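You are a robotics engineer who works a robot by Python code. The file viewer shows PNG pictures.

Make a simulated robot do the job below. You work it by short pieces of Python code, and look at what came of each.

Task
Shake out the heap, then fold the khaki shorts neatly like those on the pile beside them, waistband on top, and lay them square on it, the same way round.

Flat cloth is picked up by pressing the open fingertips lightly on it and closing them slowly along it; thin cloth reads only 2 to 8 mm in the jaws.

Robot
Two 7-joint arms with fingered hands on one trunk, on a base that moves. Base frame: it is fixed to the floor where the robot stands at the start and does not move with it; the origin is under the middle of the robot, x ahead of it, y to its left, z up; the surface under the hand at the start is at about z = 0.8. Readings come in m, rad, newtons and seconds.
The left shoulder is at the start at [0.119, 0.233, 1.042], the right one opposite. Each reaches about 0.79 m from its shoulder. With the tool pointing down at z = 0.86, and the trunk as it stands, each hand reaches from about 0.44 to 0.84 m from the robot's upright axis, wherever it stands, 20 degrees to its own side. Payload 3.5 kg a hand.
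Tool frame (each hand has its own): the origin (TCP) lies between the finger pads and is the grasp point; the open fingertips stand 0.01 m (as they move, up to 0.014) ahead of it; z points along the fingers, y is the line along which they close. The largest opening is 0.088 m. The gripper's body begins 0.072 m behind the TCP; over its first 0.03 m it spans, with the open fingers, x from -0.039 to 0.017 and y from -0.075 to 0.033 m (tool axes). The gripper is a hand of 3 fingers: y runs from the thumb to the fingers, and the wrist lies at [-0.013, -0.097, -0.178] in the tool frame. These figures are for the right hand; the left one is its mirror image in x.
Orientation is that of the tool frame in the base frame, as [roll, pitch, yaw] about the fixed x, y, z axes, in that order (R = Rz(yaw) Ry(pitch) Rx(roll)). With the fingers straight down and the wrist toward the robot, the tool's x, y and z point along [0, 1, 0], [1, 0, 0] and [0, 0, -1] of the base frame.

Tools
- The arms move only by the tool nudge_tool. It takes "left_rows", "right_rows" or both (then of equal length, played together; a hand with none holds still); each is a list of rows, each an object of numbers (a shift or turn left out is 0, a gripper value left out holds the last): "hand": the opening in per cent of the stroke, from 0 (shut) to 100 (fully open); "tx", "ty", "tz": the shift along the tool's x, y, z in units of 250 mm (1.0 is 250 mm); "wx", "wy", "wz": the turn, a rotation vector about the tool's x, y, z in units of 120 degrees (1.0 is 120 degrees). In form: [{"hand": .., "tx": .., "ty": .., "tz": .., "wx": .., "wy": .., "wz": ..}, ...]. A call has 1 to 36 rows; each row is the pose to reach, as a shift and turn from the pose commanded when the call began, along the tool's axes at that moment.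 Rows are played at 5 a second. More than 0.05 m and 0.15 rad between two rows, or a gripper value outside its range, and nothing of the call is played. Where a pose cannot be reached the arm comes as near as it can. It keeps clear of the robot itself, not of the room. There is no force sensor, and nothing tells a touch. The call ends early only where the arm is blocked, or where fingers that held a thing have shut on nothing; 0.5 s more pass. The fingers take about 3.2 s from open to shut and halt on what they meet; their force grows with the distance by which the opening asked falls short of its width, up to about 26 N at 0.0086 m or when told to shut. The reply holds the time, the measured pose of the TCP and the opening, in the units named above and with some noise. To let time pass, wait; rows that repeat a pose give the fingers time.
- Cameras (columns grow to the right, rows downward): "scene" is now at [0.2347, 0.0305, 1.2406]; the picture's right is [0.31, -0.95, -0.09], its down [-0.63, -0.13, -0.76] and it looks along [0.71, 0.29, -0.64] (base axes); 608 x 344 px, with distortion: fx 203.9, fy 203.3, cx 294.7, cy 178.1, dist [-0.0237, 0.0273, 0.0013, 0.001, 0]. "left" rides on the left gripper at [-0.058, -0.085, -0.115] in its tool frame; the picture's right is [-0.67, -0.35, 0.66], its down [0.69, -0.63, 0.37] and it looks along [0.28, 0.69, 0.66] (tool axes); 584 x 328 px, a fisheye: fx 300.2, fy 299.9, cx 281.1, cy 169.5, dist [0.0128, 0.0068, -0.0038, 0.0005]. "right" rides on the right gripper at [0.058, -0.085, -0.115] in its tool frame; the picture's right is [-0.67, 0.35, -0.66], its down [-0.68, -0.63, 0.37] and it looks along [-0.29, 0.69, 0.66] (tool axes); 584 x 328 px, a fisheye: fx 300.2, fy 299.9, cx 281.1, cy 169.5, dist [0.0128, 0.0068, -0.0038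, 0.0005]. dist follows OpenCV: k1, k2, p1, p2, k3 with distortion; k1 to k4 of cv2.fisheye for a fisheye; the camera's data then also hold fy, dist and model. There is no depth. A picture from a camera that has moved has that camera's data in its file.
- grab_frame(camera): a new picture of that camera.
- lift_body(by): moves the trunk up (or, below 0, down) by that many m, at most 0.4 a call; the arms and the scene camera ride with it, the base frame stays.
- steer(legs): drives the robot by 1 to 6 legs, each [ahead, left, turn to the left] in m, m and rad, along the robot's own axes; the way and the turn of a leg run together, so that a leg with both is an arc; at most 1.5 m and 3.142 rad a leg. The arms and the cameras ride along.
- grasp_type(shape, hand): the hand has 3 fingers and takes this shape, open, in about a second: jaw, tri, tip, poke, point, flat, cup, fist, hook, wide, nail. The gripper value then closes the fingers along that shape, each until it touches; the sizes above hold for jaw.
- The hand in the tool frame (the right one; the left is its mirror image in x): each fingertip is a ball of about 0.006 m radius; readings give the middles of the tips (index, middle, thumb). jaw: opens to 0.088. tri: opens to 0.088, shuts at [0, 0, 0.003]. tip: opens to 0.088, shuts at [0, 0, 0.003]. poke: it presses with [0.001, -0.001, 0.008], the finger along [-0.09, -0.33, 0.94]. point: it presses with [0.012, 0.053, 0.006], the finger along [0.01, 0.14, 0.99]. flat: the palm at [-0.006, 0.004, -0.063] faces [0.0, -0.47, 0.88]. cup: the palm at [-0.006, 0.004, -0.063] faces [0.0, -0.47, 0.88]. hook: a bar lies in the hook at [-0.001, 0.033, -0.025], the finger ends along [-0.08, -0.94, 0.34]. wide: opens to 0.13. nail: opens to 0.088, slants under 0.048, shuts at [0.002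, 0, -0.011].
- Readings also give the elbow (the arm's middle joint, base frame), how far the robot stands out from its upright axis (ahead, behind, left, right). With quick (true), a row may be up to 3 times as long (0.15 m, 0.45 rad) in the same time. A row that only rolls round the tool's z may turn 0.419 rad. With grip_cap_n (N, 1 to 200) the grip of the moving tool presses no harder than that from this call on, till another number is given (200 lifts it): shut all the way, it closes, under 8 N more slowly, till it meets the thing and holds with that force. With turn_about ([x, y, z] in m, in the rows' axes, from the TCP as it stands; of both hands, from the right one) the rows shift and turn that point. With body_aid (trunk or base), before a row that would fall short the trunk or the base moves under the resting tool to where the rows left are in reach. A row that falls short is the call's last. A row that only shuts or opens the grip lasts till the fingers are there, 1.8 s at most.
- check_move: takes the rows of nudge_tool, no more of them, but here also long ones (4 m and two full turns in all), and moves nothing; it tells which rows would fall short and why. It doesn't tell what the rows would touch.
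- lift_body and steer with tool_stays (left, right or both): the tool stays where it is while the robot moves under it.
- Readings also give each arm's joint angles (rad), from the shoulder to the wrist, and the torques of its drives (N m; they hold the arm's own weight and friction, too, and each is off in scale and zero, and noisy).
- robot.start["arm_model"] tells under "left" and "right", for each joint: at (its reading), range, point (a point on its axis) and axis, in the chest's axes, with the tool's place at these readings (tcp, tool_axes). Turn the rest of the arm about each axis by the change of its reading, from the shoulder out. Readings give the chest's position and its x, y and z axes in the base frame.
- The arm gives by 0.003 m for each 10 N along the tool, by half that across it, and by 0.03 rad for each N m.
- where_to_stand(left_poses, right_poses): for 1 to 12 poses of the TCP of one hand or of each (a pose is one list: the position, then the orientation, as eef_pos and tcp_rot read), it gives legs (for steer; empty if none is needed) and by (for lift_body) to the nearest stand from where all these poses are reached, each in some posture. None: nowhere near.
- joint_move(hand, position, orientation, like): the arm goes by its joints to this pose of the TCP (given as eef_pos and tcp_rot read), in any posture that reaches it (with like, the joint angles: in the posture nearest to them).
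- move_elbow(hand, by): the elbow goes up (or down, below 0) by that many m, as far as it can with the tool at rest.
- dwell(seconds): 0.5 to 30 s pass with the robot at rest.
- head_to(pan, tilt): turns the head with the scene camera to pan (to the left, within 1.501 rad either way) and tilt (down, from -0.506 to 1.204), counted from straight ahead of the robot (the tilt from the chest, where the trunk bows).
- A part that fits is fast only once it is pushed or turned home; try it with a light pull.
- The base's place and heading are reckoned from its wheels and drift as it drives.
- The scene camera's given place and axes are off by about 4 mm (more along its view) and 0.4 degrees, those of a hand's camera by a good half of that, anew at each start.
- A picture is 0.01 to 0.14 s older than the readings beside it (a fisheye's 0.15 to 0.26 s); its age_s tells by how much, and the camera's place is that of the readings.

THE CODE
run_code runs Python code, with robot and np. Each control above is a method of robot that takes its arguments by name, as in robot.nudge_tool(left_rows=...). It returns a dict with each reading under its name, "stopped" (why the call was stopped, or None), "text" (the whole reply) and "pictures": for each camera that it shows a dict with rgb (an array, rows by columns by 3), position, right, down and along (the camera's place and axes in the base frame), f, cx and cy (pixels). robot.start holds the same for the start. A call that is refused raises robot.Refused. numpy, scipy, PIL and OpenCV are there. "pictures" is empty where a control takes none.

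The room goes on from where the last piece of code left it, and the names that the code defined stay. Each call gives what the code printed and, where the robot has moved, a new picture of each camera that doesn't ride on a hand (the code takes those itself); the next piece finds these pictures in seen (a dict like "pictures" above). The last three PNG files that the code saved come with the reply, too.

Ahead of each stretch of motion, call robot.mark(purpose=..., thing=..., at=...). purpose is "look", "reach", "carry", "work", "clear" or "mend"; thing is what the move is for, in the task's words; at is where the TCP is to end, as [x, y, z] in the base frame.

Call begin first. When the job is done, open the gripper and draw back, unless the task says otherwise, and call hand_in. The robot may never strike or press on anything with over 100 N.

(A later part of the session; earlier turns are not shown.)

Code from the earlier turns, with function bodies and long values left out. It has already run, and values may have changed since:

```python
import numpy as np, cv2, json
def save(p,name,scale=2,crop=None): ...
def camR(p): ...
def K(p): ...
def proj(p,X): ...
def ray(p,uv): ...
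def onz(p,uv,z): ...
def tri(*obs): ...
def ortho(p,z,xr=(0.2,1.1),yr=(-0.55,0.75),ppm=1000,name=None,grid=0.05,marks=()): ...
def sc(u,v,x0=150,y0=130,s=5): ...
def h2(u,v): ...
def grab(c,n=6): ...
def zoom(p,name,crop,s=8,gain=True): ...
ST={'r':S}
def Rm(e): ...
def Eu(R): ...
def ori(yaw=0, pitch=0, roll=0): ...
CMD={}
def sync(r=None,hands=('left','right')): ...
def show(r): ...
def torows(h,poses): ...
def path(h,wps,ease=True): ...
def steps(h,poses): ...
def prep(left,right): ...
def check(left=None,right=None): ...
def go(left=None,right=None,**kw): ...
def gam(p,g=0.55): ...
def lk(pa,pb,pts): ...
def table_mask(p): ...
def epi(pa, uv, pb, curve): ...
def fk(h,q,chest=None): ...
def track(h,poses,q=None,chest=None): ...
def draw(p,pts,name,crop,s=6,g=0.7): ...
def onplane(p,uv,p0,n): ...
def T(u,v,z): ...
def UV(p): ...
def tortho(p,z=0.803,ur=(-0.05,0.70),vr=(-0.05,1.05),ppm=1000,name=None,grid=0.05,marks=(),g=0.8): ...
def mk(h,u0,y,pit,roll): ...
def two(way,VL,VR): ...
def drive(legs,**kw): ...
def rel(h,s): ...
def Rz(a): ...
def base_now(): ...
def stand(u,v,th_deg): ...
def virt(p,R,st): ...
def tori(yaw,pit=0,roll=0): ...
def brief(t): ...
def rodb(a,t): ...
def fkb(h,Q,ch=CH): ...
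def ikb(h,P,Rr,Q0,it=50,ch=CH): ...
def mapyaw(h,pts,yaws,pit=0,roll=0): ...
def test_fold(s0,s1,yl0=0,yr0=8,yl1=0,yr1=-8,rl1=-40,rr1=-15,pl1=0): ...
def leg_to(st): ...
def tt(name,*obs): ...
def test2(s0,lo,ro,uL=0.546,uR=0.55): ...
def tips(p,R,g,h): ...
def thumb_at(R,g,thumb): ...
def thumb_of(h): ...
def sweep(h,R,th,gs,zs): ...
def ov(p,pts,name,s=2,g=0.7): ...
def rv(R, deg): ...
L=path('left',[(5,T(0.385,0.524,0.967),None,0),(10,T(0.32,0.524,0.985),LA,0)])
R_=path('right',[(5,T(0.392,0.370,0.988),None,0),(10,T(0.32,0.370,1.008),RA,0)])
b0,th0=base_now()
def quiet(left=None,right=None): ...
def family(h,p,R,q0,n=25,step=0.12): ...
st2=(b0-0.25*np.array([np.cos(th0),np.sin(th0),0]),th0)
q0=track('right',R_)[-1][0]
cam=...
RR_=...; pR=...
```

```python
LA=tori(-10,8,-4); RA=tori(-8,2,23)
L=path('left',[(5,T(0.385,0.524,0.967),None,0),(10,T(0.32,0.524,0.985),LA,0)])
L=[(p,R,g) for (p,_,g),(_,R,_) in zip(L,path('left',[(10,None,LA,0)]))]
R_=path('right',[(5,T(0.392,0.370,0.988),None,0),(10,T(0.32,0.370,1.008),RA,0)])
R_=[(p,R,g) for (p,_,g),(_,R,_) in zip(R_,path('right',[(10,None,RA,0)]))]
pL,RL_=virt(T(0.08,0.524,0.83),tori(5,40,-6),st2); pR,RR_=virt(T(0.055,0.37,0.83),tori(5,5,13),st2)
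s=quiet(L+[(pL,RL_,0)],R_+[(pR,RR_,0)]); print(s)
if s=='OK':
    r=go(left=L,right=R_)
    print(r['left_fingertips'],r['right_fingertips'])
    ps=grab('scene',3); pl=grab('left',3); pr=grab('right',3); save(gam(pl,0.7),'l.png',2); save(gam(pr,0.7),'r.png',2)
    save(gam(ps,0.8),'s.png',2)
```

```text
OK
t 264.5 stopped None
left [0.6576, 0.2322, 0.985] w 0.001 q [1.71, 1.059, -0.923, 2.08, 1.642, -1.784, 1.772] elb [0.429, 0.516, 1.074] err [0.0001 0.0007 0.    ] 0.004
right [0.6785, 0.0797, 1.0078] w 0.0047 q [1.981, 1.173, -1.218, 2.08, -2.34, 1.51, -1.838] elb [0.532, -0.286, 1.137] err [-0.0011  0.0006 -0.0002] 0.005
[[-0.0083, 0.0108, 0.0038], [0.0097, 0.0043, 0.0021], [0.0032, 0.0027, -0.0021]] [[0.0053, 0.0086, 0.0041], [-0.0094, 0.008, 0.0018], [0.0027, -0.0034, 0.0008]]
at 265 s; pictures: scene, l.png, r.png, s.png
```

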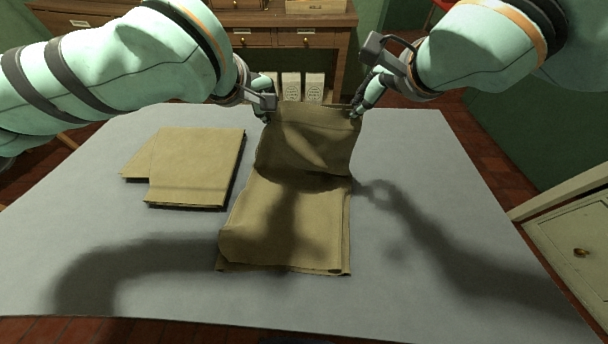

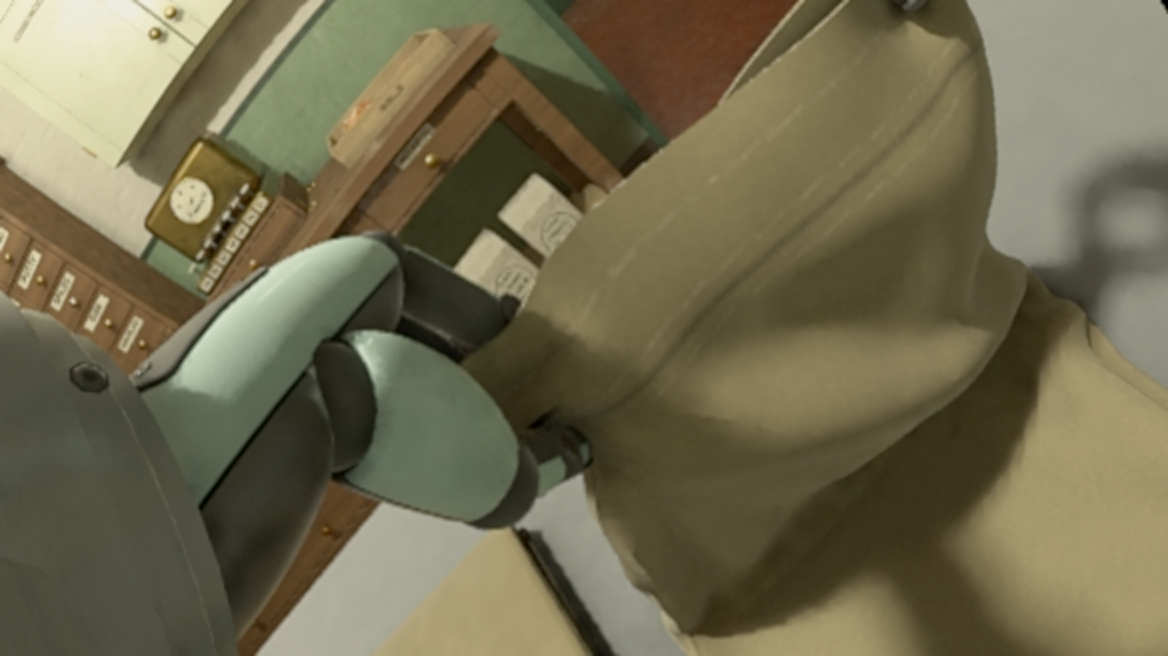

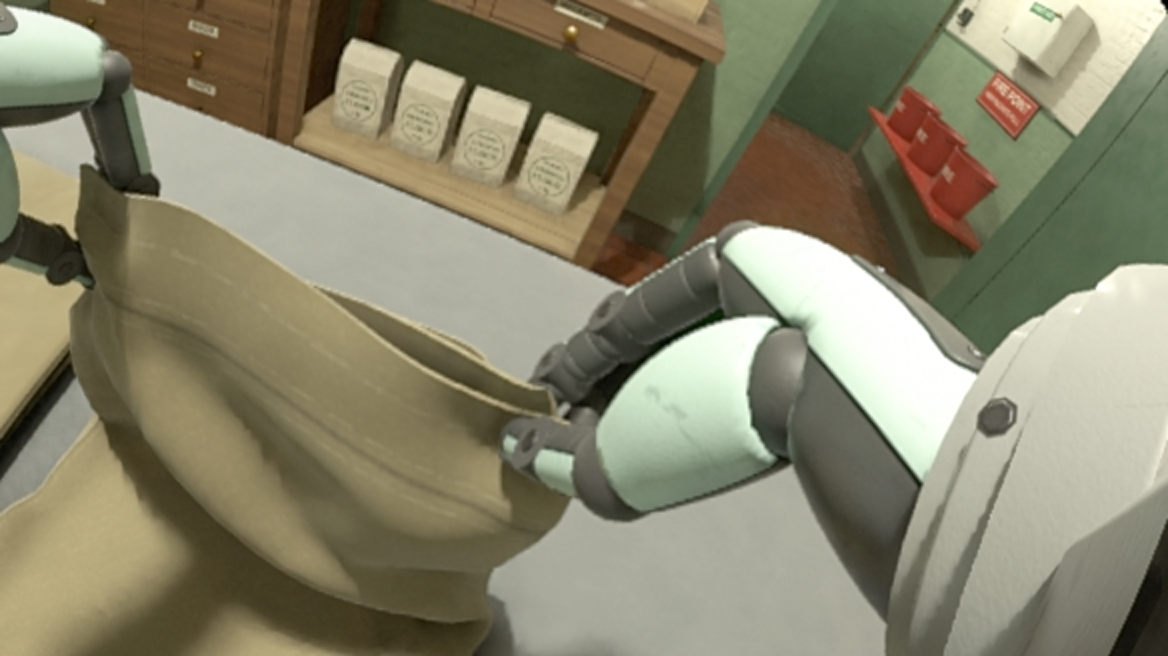

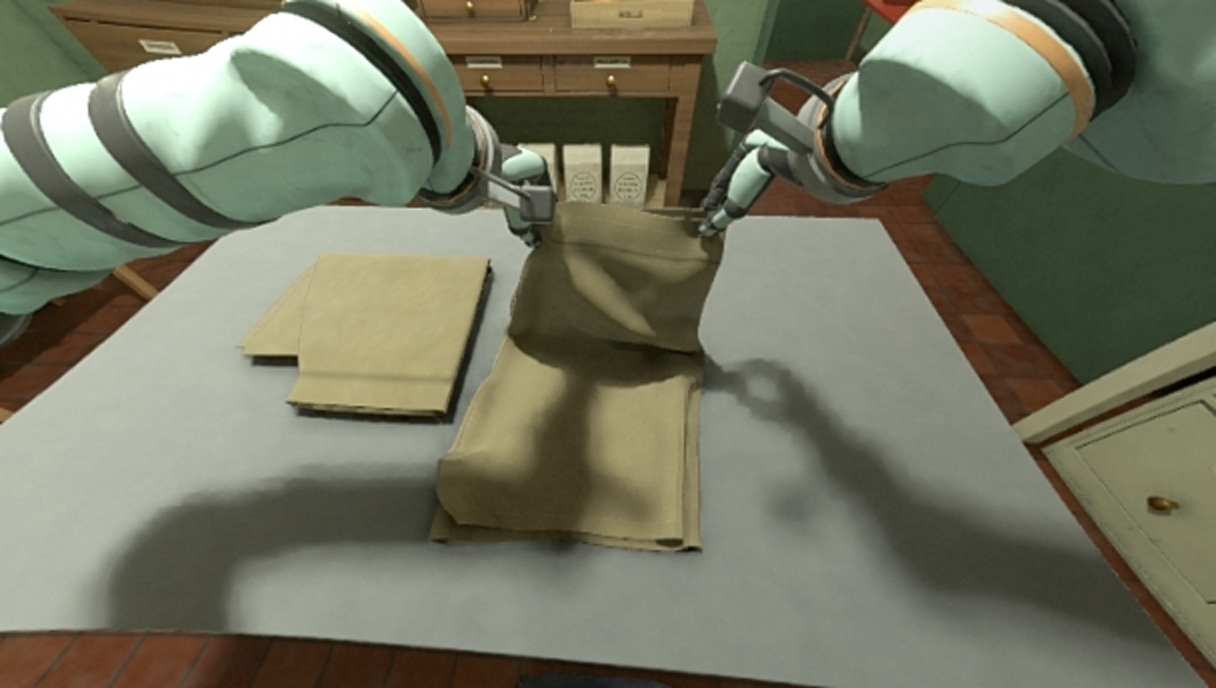

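```python
def vpath(h,wps,st):
    # waypoints in true table frame, tested as if the base stood at st with the hands ridden along
    return path(h,[(k,*virt(p,R,st),g) for k,p,R,g in wps])
for back in (0.12,0.135,0.15):
    st2=(b0-back*np.array([np.cos(th0),np.sin(th0),0]),th0)
    for le,re in [((5,40,-6),(5,5,13)),((5,25,-6),(0,0,13)),((0,20,-8),(-5,0,10))]:
        pL,RL_=virt(T(0.08,0.524,0.83),tori(*le),st2); pR,RR_=virt(T(0.055,0.37,0.83),tori(*re),st2)
        print(back,le,re,quiet([(pL,RL_,0)],[(pR,RR_,0)]))
```

```text
0.12 (5, 40, -6) (5, 5, 13) left hand would fall short: row 1 (row 1: joint 4 at its end (1 is at the shoulder); short by 0.083 m and 0.262 rad; the last pose is in reach with th | right hand would fall short: row 1 (row 1: joint 4, 5 at its end (1 is at the shoulder); short by 0.058 m and 0.07 rad; the last pose is in reach with
0.12 (5, 25, -6) (0, 0, 13) left hand would fall short: row 1 (row 1: joint 4 at its end (1 is at the shoulder); short by 0.055 m and 0.105 rad; the last pose is in reach with th | right hand would fall short: row 1 (row 1: joint 4, 5 at its end (1 is at the shoulder); short by 0.035 m and 0.035 rad; the last pose is in reach wit
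0.12 (0, 20, -8) (-5, 0, 10) left hand would fall short: row 1 (row 1: joint 4 at its end (1 is at the shoulder); short by 0.047 m and 0.07 rad; the last pose is in reach with the
0.135 (5, 40, -6) (5, 5, 13) left hand would fall short: row 1 (row 1: joint 4 at its end (1 is at the shoulder); short by 0.069 m and 0.227 rad; another posture of the arm reache | right hand would fall short: row 1 (row 1: joint 4, 5 at its end (1 is at the shoulder); short by 0.034 m and 0.035 rad; another posture of the arm re
0.135 (5, 25, -6) (0, 0, 13) left hand would fall short: row 1 (row 1: the arm would meet the robot's body; short by 0.005 m and 0.017 rad; the last pose is in reach with the trun
0.135 (0, 20, -8) (-5, 0, 10) left hand would fall short: row 1 (row 1: joint 4 at its end (1 is at the shoulder); short by 0.031 m and 0.052 rad; the last pose is in reach with th
0.15 (5, 40, -6) (5, 5, 13) right hand would fall short: row 1 (row 1: joint 4, 5 at its end (1 is at the shoulder); short by 0.016 m and 0.017 rad; another posture of the arm re
0.15 (5, 25, -6) (0, 0, 13) OK
0.15 (0, 20, -8) (-5, 0, 10) OK
at 265 s; pictures: scene
```

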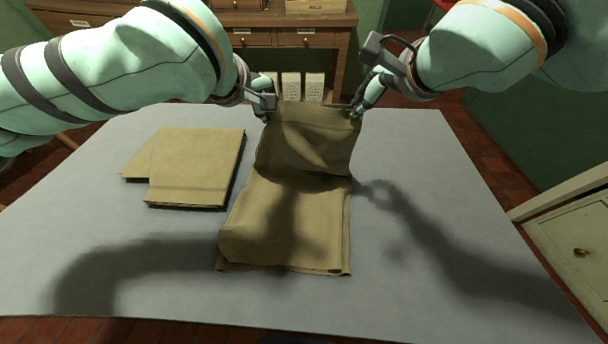

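```python
robot.mark(purpose='work',thing='fold the khaki shorts, waistband over the legs',at=[float(x) for x in T(0.08,0.524,0.83)])
r=drive([[-0.21,0,0]],tool_stays='both')
print({h:(UV(CMD[h][0]),CMD[h][0][2],CMD[h][2]) for h in CMD}); print(UV(base_now()[0]))
ps=grab('scene',3); pl=grab('left',3); pr=grab('right',3)
save(gam(ps,0.8),'s.png',2)
tortho(ps,z=0.806,ur=(-0.05,0.68),vr=(0.2,1.0),ppm=1300,name='o1.png')
```

```text
t 269.8 stopped None
left [0.6576, 0.2296, 0.9845] w 0.001 q [1.794, 0.637, -0.871, 0.995, 1.433, -1.419, 0.946] elb [0.286, 0.374, 1.06] err [0. 0. 0.] 0.0
right [0.6788, 0.0784, 1.0073] w 0.0047 q [1.97, 0.735, -1.246, 0.995, -2.108, 1.229, -2.436] elb [0.366, -0.199, 1.109] err [0. 0. 0.] 0.0
[-0.0829, 0.0328, 0.153] [0.8, 0.26, 0.36, 0.36]
{'left': (array([0.31982872, 0.52211005]), np.float64(0.9845), np.float64(0.0)), 'right': (array([0.31911325, 0.36943272]), np.float64(1.0073), np.float64(0.0))}
[-0.44124748  0.43360295]
at 270 s; pictures: scene, s.png, o1.png
```

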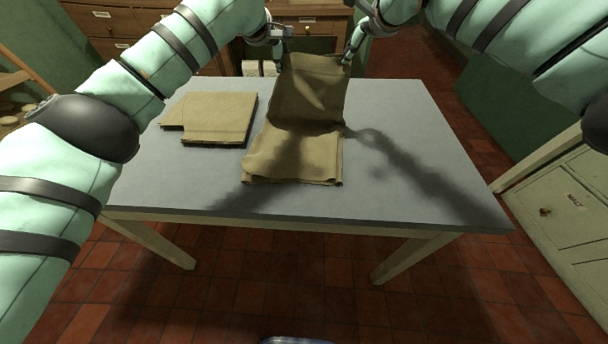

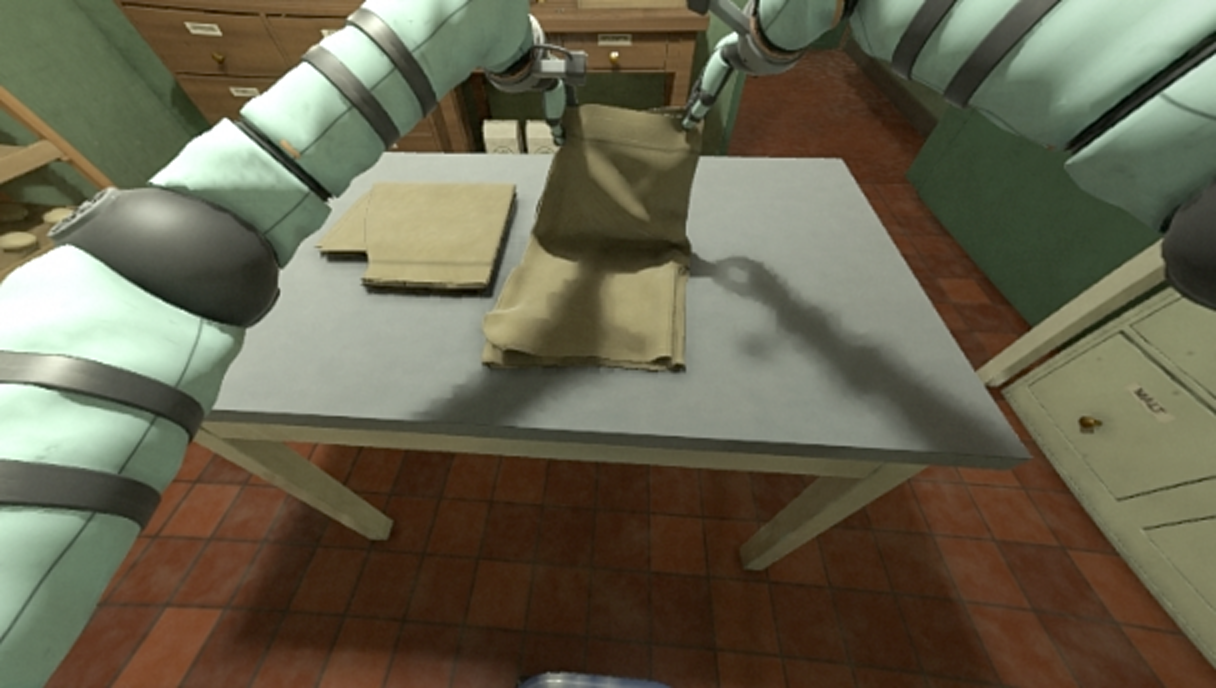

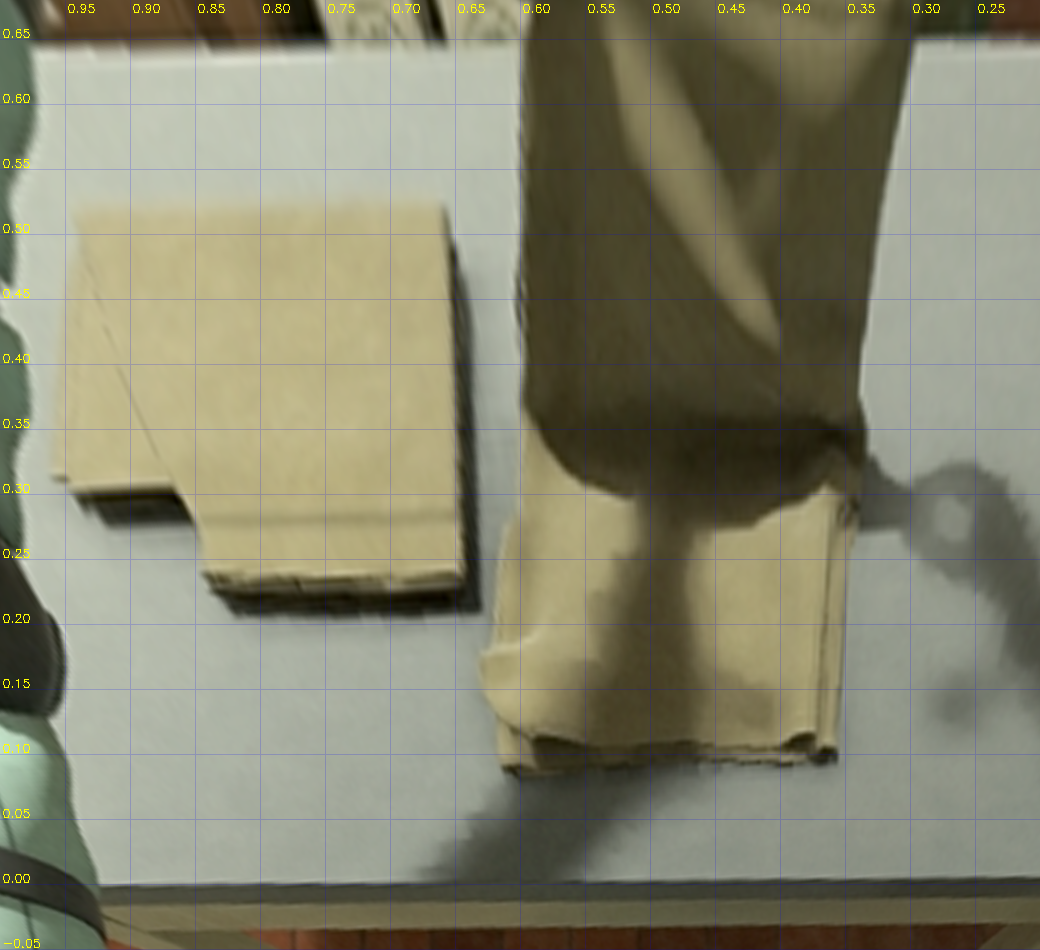

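```python
def path2(h,pw,R_end,g=0,rrow=None):
    a=path(h,[(k,p,None,g) for k,p in pw]); N=pw[-1][0]
    b=path(h,[(N,None,R_end,g)]) if rrow is None else path(h,[(rrow,None,R_end,g),(N,None,R_end,g)])
    return [(p,R,gg) for (p,_,gg),(_,R,_) in zip(a,b)]
LE=tori(5,36,-6); RE=tori(5,5,13)
L=path2('left',[(5,T(0.24,0.523,0.985)),(12,T(0.142,0.523,0.94)),(19,T(0.090,0.523,0.862))],LE)
R_=path2('right',[(5,T(0.235,0.370,1.008)),(12,T(0.125,0.370,0.957)),(19,T(0.066,0.370,0.868))],RE)
s=quiet(L+[(T(0.078,0.523,0.825),tori(5,40,-6),0)],R_+[(T(0.055,0.37,0.825),RE,0)]); print(s)
if s=='OK':
    r=go(left=L,right=R_)
    print(r['left_fingertips'],r['right_fingertips'])
    ps=grab('scene',3); pl=grab('left',3); pr=grab('right',3); save(gam(pl,0.7),'l.png',2); save(gam(pr,0.7),'r.png',2)
    zoom(gam(ps,0.8),'s.png',(160,60,420,220),4)
```

```text
OK
t 274.4 stopped None
left [0.4284, 0.1975, 0.8622] w 0.0008 q [1.258, 0.869, -1.164, 2.37, 0.656, -2.131, 2.332] elb [0.209, 0.471, 0.933] err [-0.0016 -0.      0.0002] 0.007
right [0.4266, 0.0425, 0.8679] w 0.0034 q [1.794, 1.114, -1.435, 2.292, -2.707, 1.407, -1.759] elb [0.339, -0.318, 1.085] err [-0.0016 -0.0001 -0.0001] 0.007
[[-0.0083, 0.0108, 0.0038], [0.01, 0.0053, 0.0016], [0.0032, 0.0027, -0.0021]] [[0.0057, 0.0097, 0.0042], [-0.0094, 0.007, 0.0019], [0.0028, -0.0024, 0.0003]]
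at 274 s; pictures: scene, l.png, r.png, s.png
```

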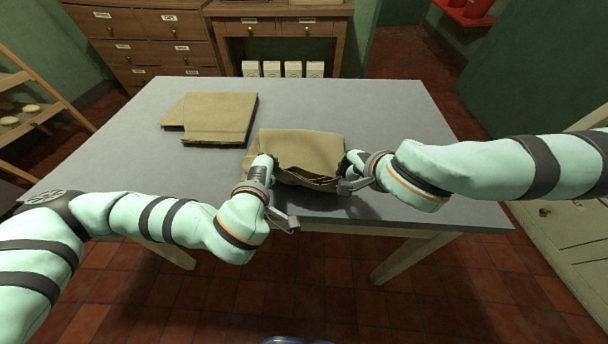

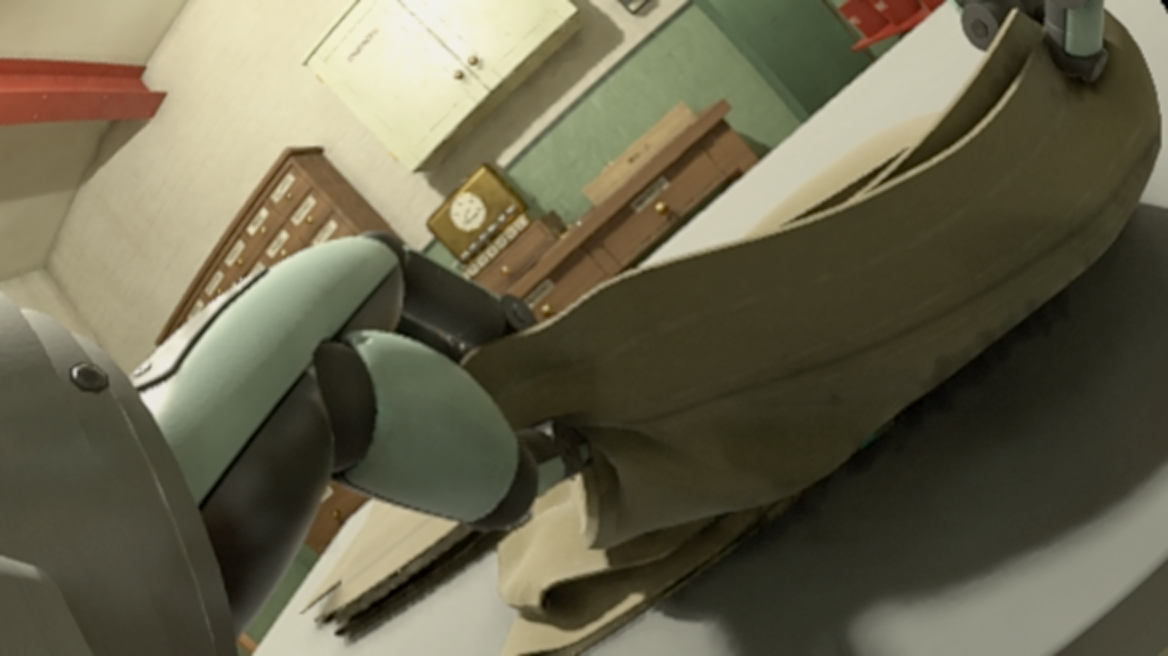

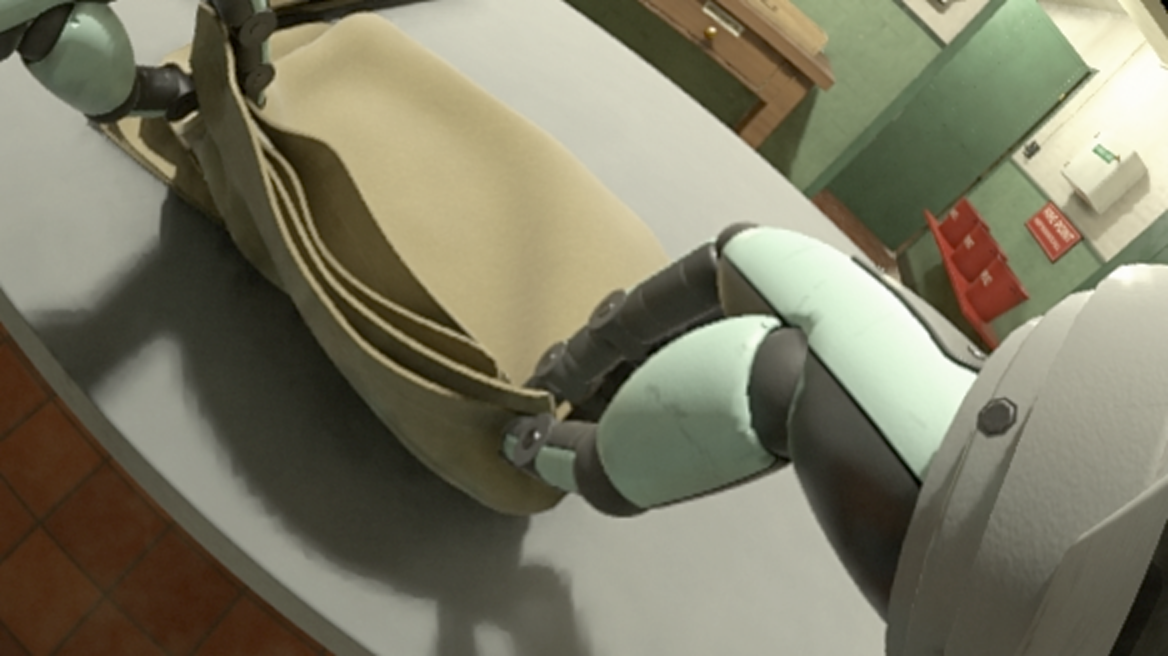

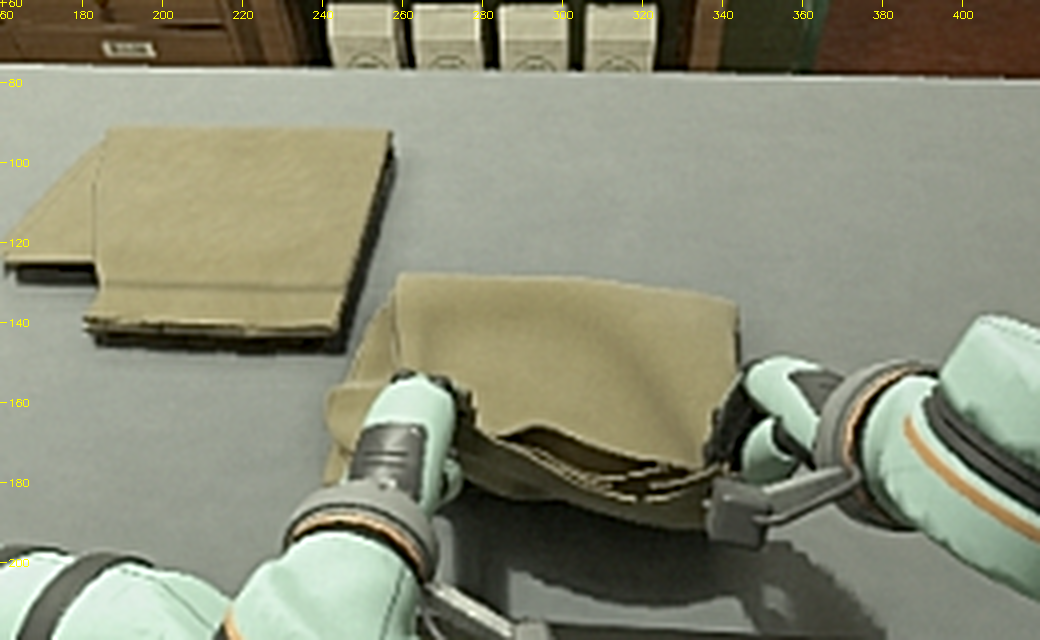

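```python
for nm,uv in [('fold L',(259.5,128.5)),('fold M',(300,129.5)),('fold R',(343.5,135))]:
    print(nm,[np.round(UV(onz(ps,uv,z)),3) for z in (0.82,0.83,0.84,0.85)])
tt('fold L',(ps,(259.5,128.5)),(pr,h2(372,13)))
tt('upper waist corner',(pl,h2(463,358)),(pr,h2(205,5)))
tt('inner loop end',(pl,h2(1015,10)),(pr,h2(552,395)))
tortho(ps,z=0.83,ur=(-0.05,0.55),vr=(0.25,1.0),ppm=1300,name='o1.png')
tortho(pr,z=0.83,ur=(-0.05,0.40),vr=(0.25,0.70),ppm=2000,name='o2.png')
```

```text
fold L [array([0.285, 0.601]), array([0.272, 0.597]), array([0.26 , 0.593]), array([0.248, 0.589])]
fold M [array([0.287, 0.475]), array([0.274, 0.474]), array([0.262, 0.474]), array([0.25 , 0.473])]
fold R [array([0.269, 0.345]), array([0.257, 0.347]), array([0.245, 0.35 ]), array([0.233, 0.352])]
fold L [0.282 0.599] 0.8244 [0.7, 1.6]
upper waist corner [0.081 0.526] 0.9009 [2.6, 2.0]
inner loop end [0.072 0.378] 0.8803 [2.6, 2.5]
at 274 s; pictures: o1.png, o2.png
```

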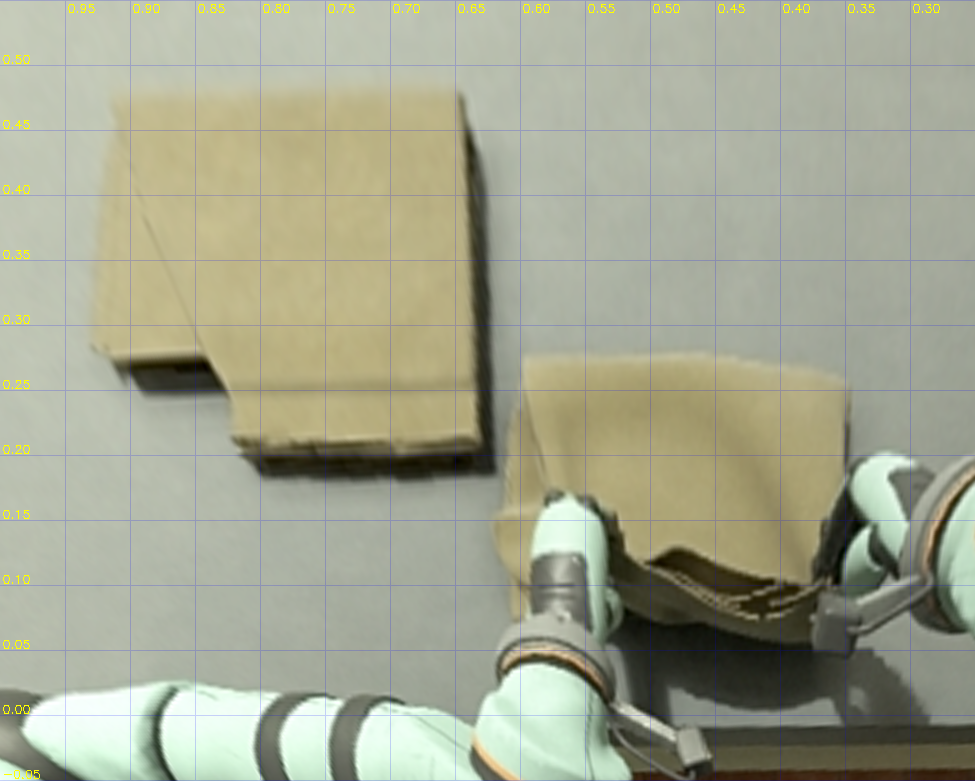

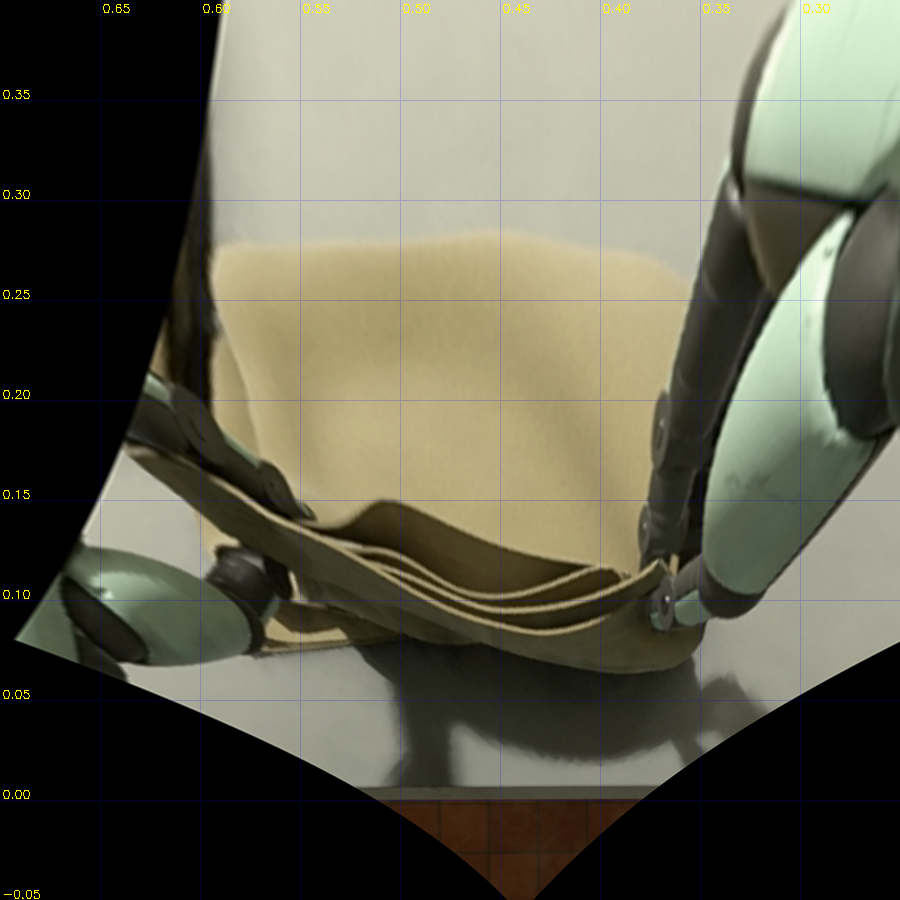

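```python
LE=tori(5,40,-6); RE=tori(5,5,13)
L=path('left',[(5,T(0.083,0.528,0.830),LE,0)]); R_=path('right',[(5,T(0.064,0.365,0.828),RE,0)])
s=quiet(L,R_); print(s)
if s=='OK':
    r=go(left=L,right=R_)
    robot.mark(purpose='clear',thing='waistband of the khaki shorts',at=[float(x) for x in T(0.03,0.53,0.87)])
    L=path('left',[(6,T(0.074,0.528,0.836),tori(5,32,-6),38),(12,T(0.035,0.53,0.838),tori(3,15,-6),45),(16,T(0.025,0.535,0.875),tori(0,8,-6),55)])
    R_=path('right',[(6,T(0.050,0.364,0.831),tori(5,3,13),38),(12,T(0.022,0.362,0.838),tori(0,0,12),45),(16,T(0.02,0.352,0.875),tori(-3,0,10),55)])
    s=quiet(L,R_); print(s)
    ps=grab('scene',3); pl=grab('left',3); pr=grab('right',3); save(gam(pl,0.7),'l.png',2); save(gam(pr,0.7),'r.png',2)
    zoom(gam(ps,0.8),'s.png',(160,60,420,220),4)
```

```text
OK
t 275.9 stopped None
left [0.4206, 0.2005, 0.8305] w 0.0008 q [1.199, 0.866, -1.288, 2.347, 0.436, -2.105, 2.388] elb [0.198, 0.473, 0.915] err [-0.0018 -0.0009  0.0005] 0.003
right [0.4257, 0.038, 0.8286] w 0.0031 q [1.709, 1.091, -1.485, 2.29, -2.84, 1.384, -1.709] elb [0.342, -0.318, 1.061] err [-0.0013  0.0006  0.0006] 0.004
OK
at 276 s; pictures: scene, l.png, r.png, s.png
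```

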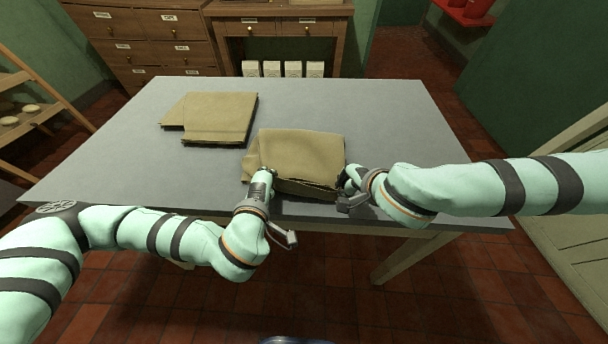

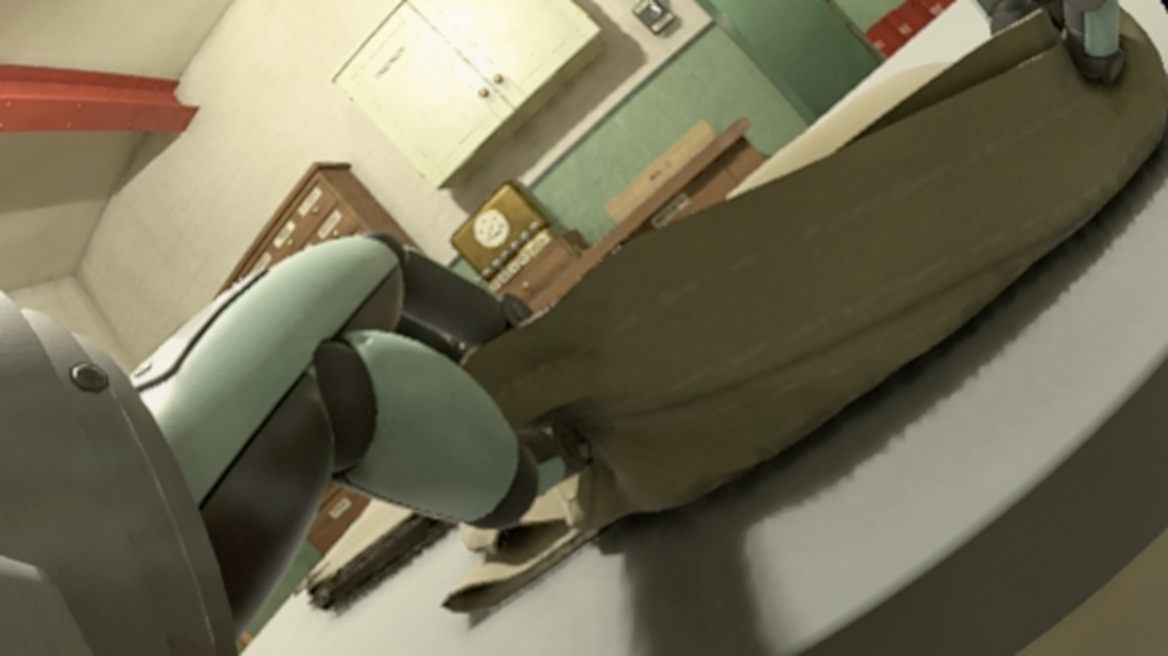

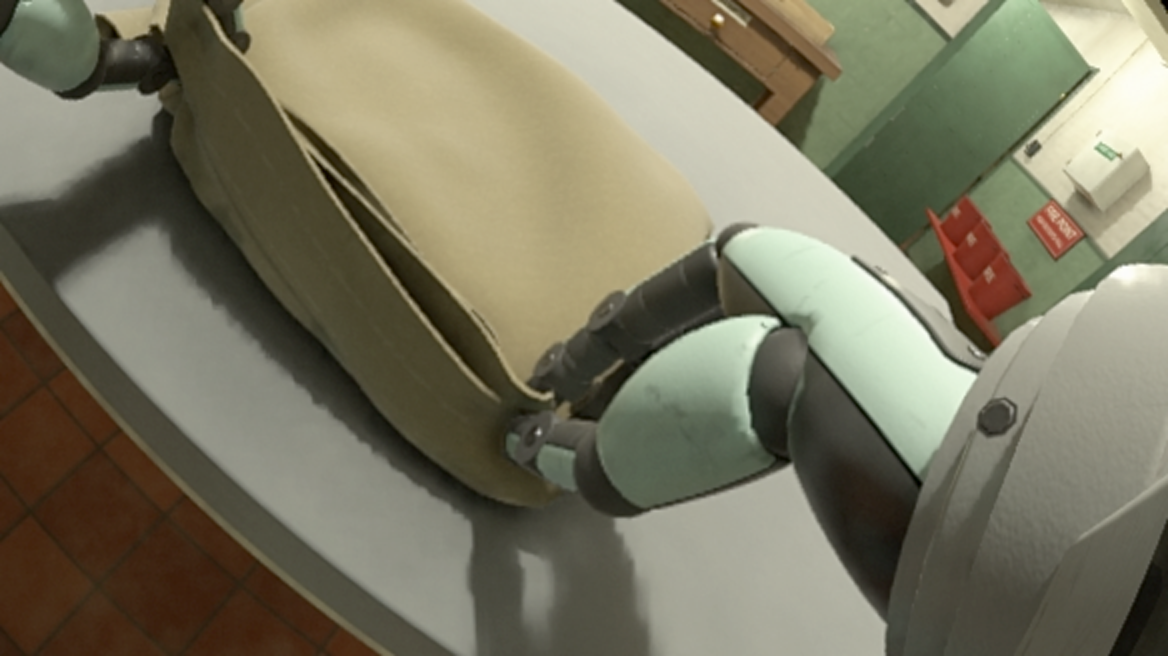

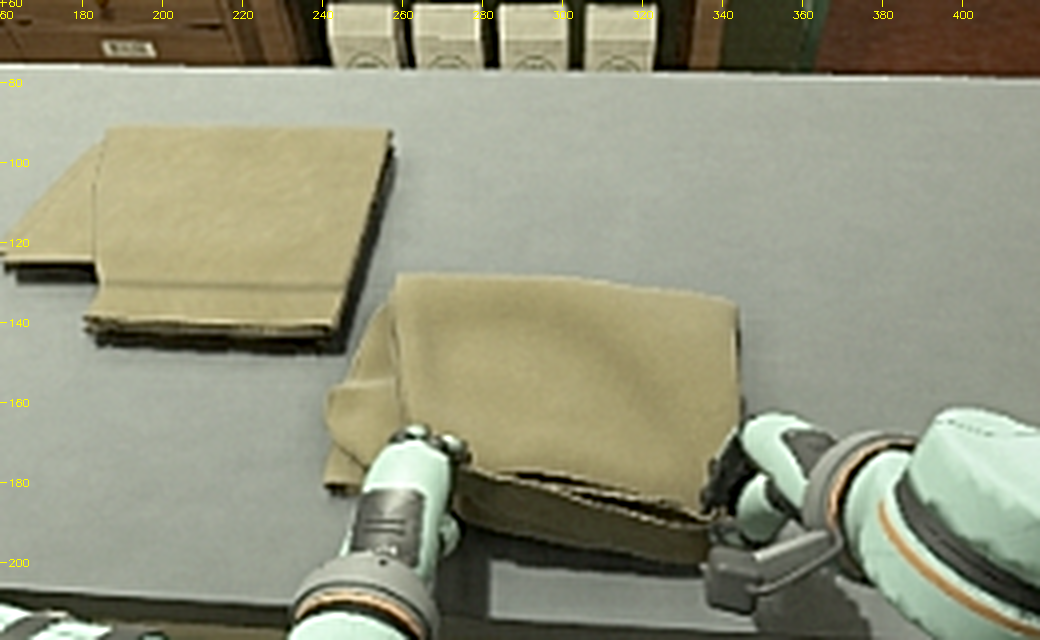

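```python
r=go(left=L,right=R_)
ps=grab('scene',3); pl=grab('left',3); pr=grab('right',3); save(gam(pl,0.7),'l.png',2); save(gam(pr,0.7),'r.png',2)
zoom(gam(ps,0.8),'s.png',(160,60,420,220),4)
```

```text
t 280.0 stopped None
left [0.3629, 0.1998, 0.8753] w 0.0499 q [1.34, 0.986, -0.897, 2.473, 1.473, -2.164, 2.33] elb [0.205, 0.492, 0.977] err [-0.0011 -0.0003  0.0003] 0.002
right [0.3845, 0.0183, 0.8748] w 0.0473 q [1.878, 1.119, -1.44, 2.421, -2.662, 1.66, -1.689] elb [0.337, -0.313, 1.105] err [-0.0008  0.0001 -0.0002] 0.004
at 280 s; pictures: scene, l.png, r.png, s.png
```

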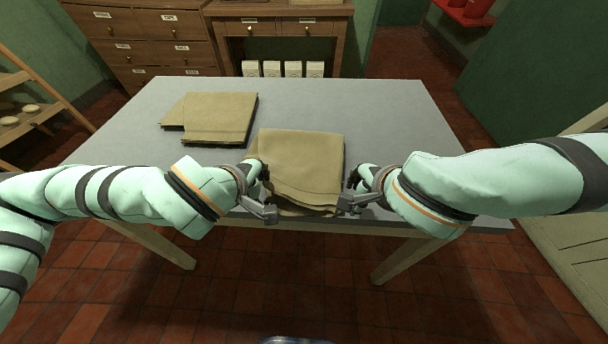

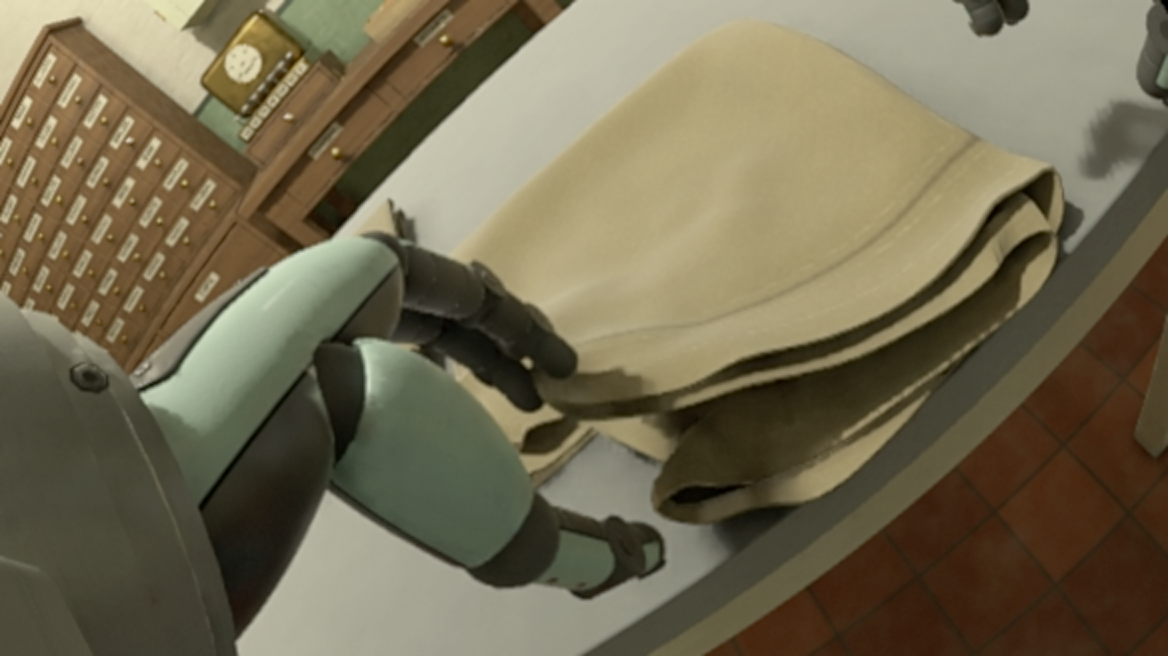

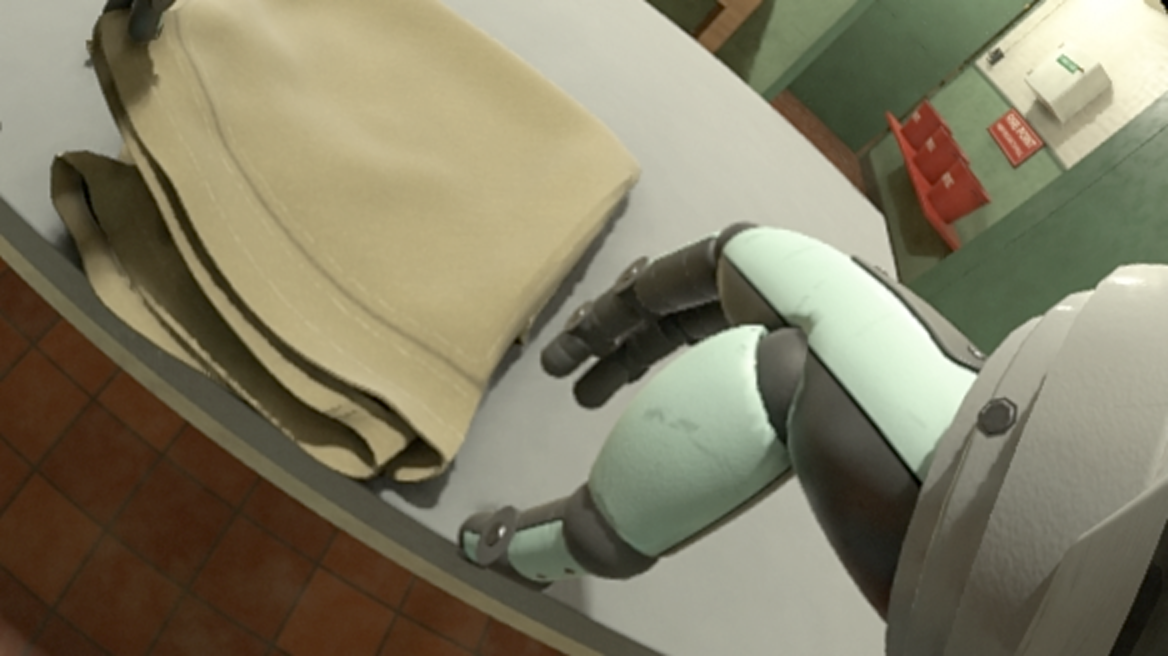

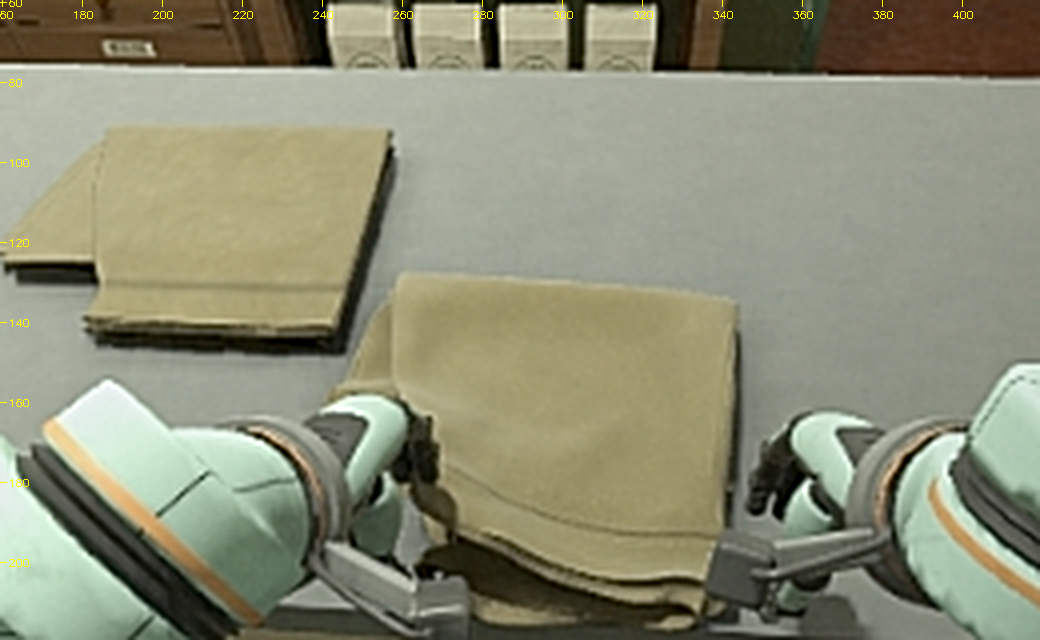

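```python
print(r['left_fingertips'])
zoom(gam(pl,0.6),'z1.png',(220,130,360,270),7)
zoom(gam(pr,0.6),'z2.png',(10,0,130,120),7)
zoom(gam(ps,0.7),'z3.png',(235,145,305,220),12)
```

```text
[[-0.0051, 0.0325, 0.0023], [0.0094, 0.0309, 0.0033], [-0.0005, -0.031, 0.0035]]
at 280 s; pictures: z1.png, z2.png, z3.png
```

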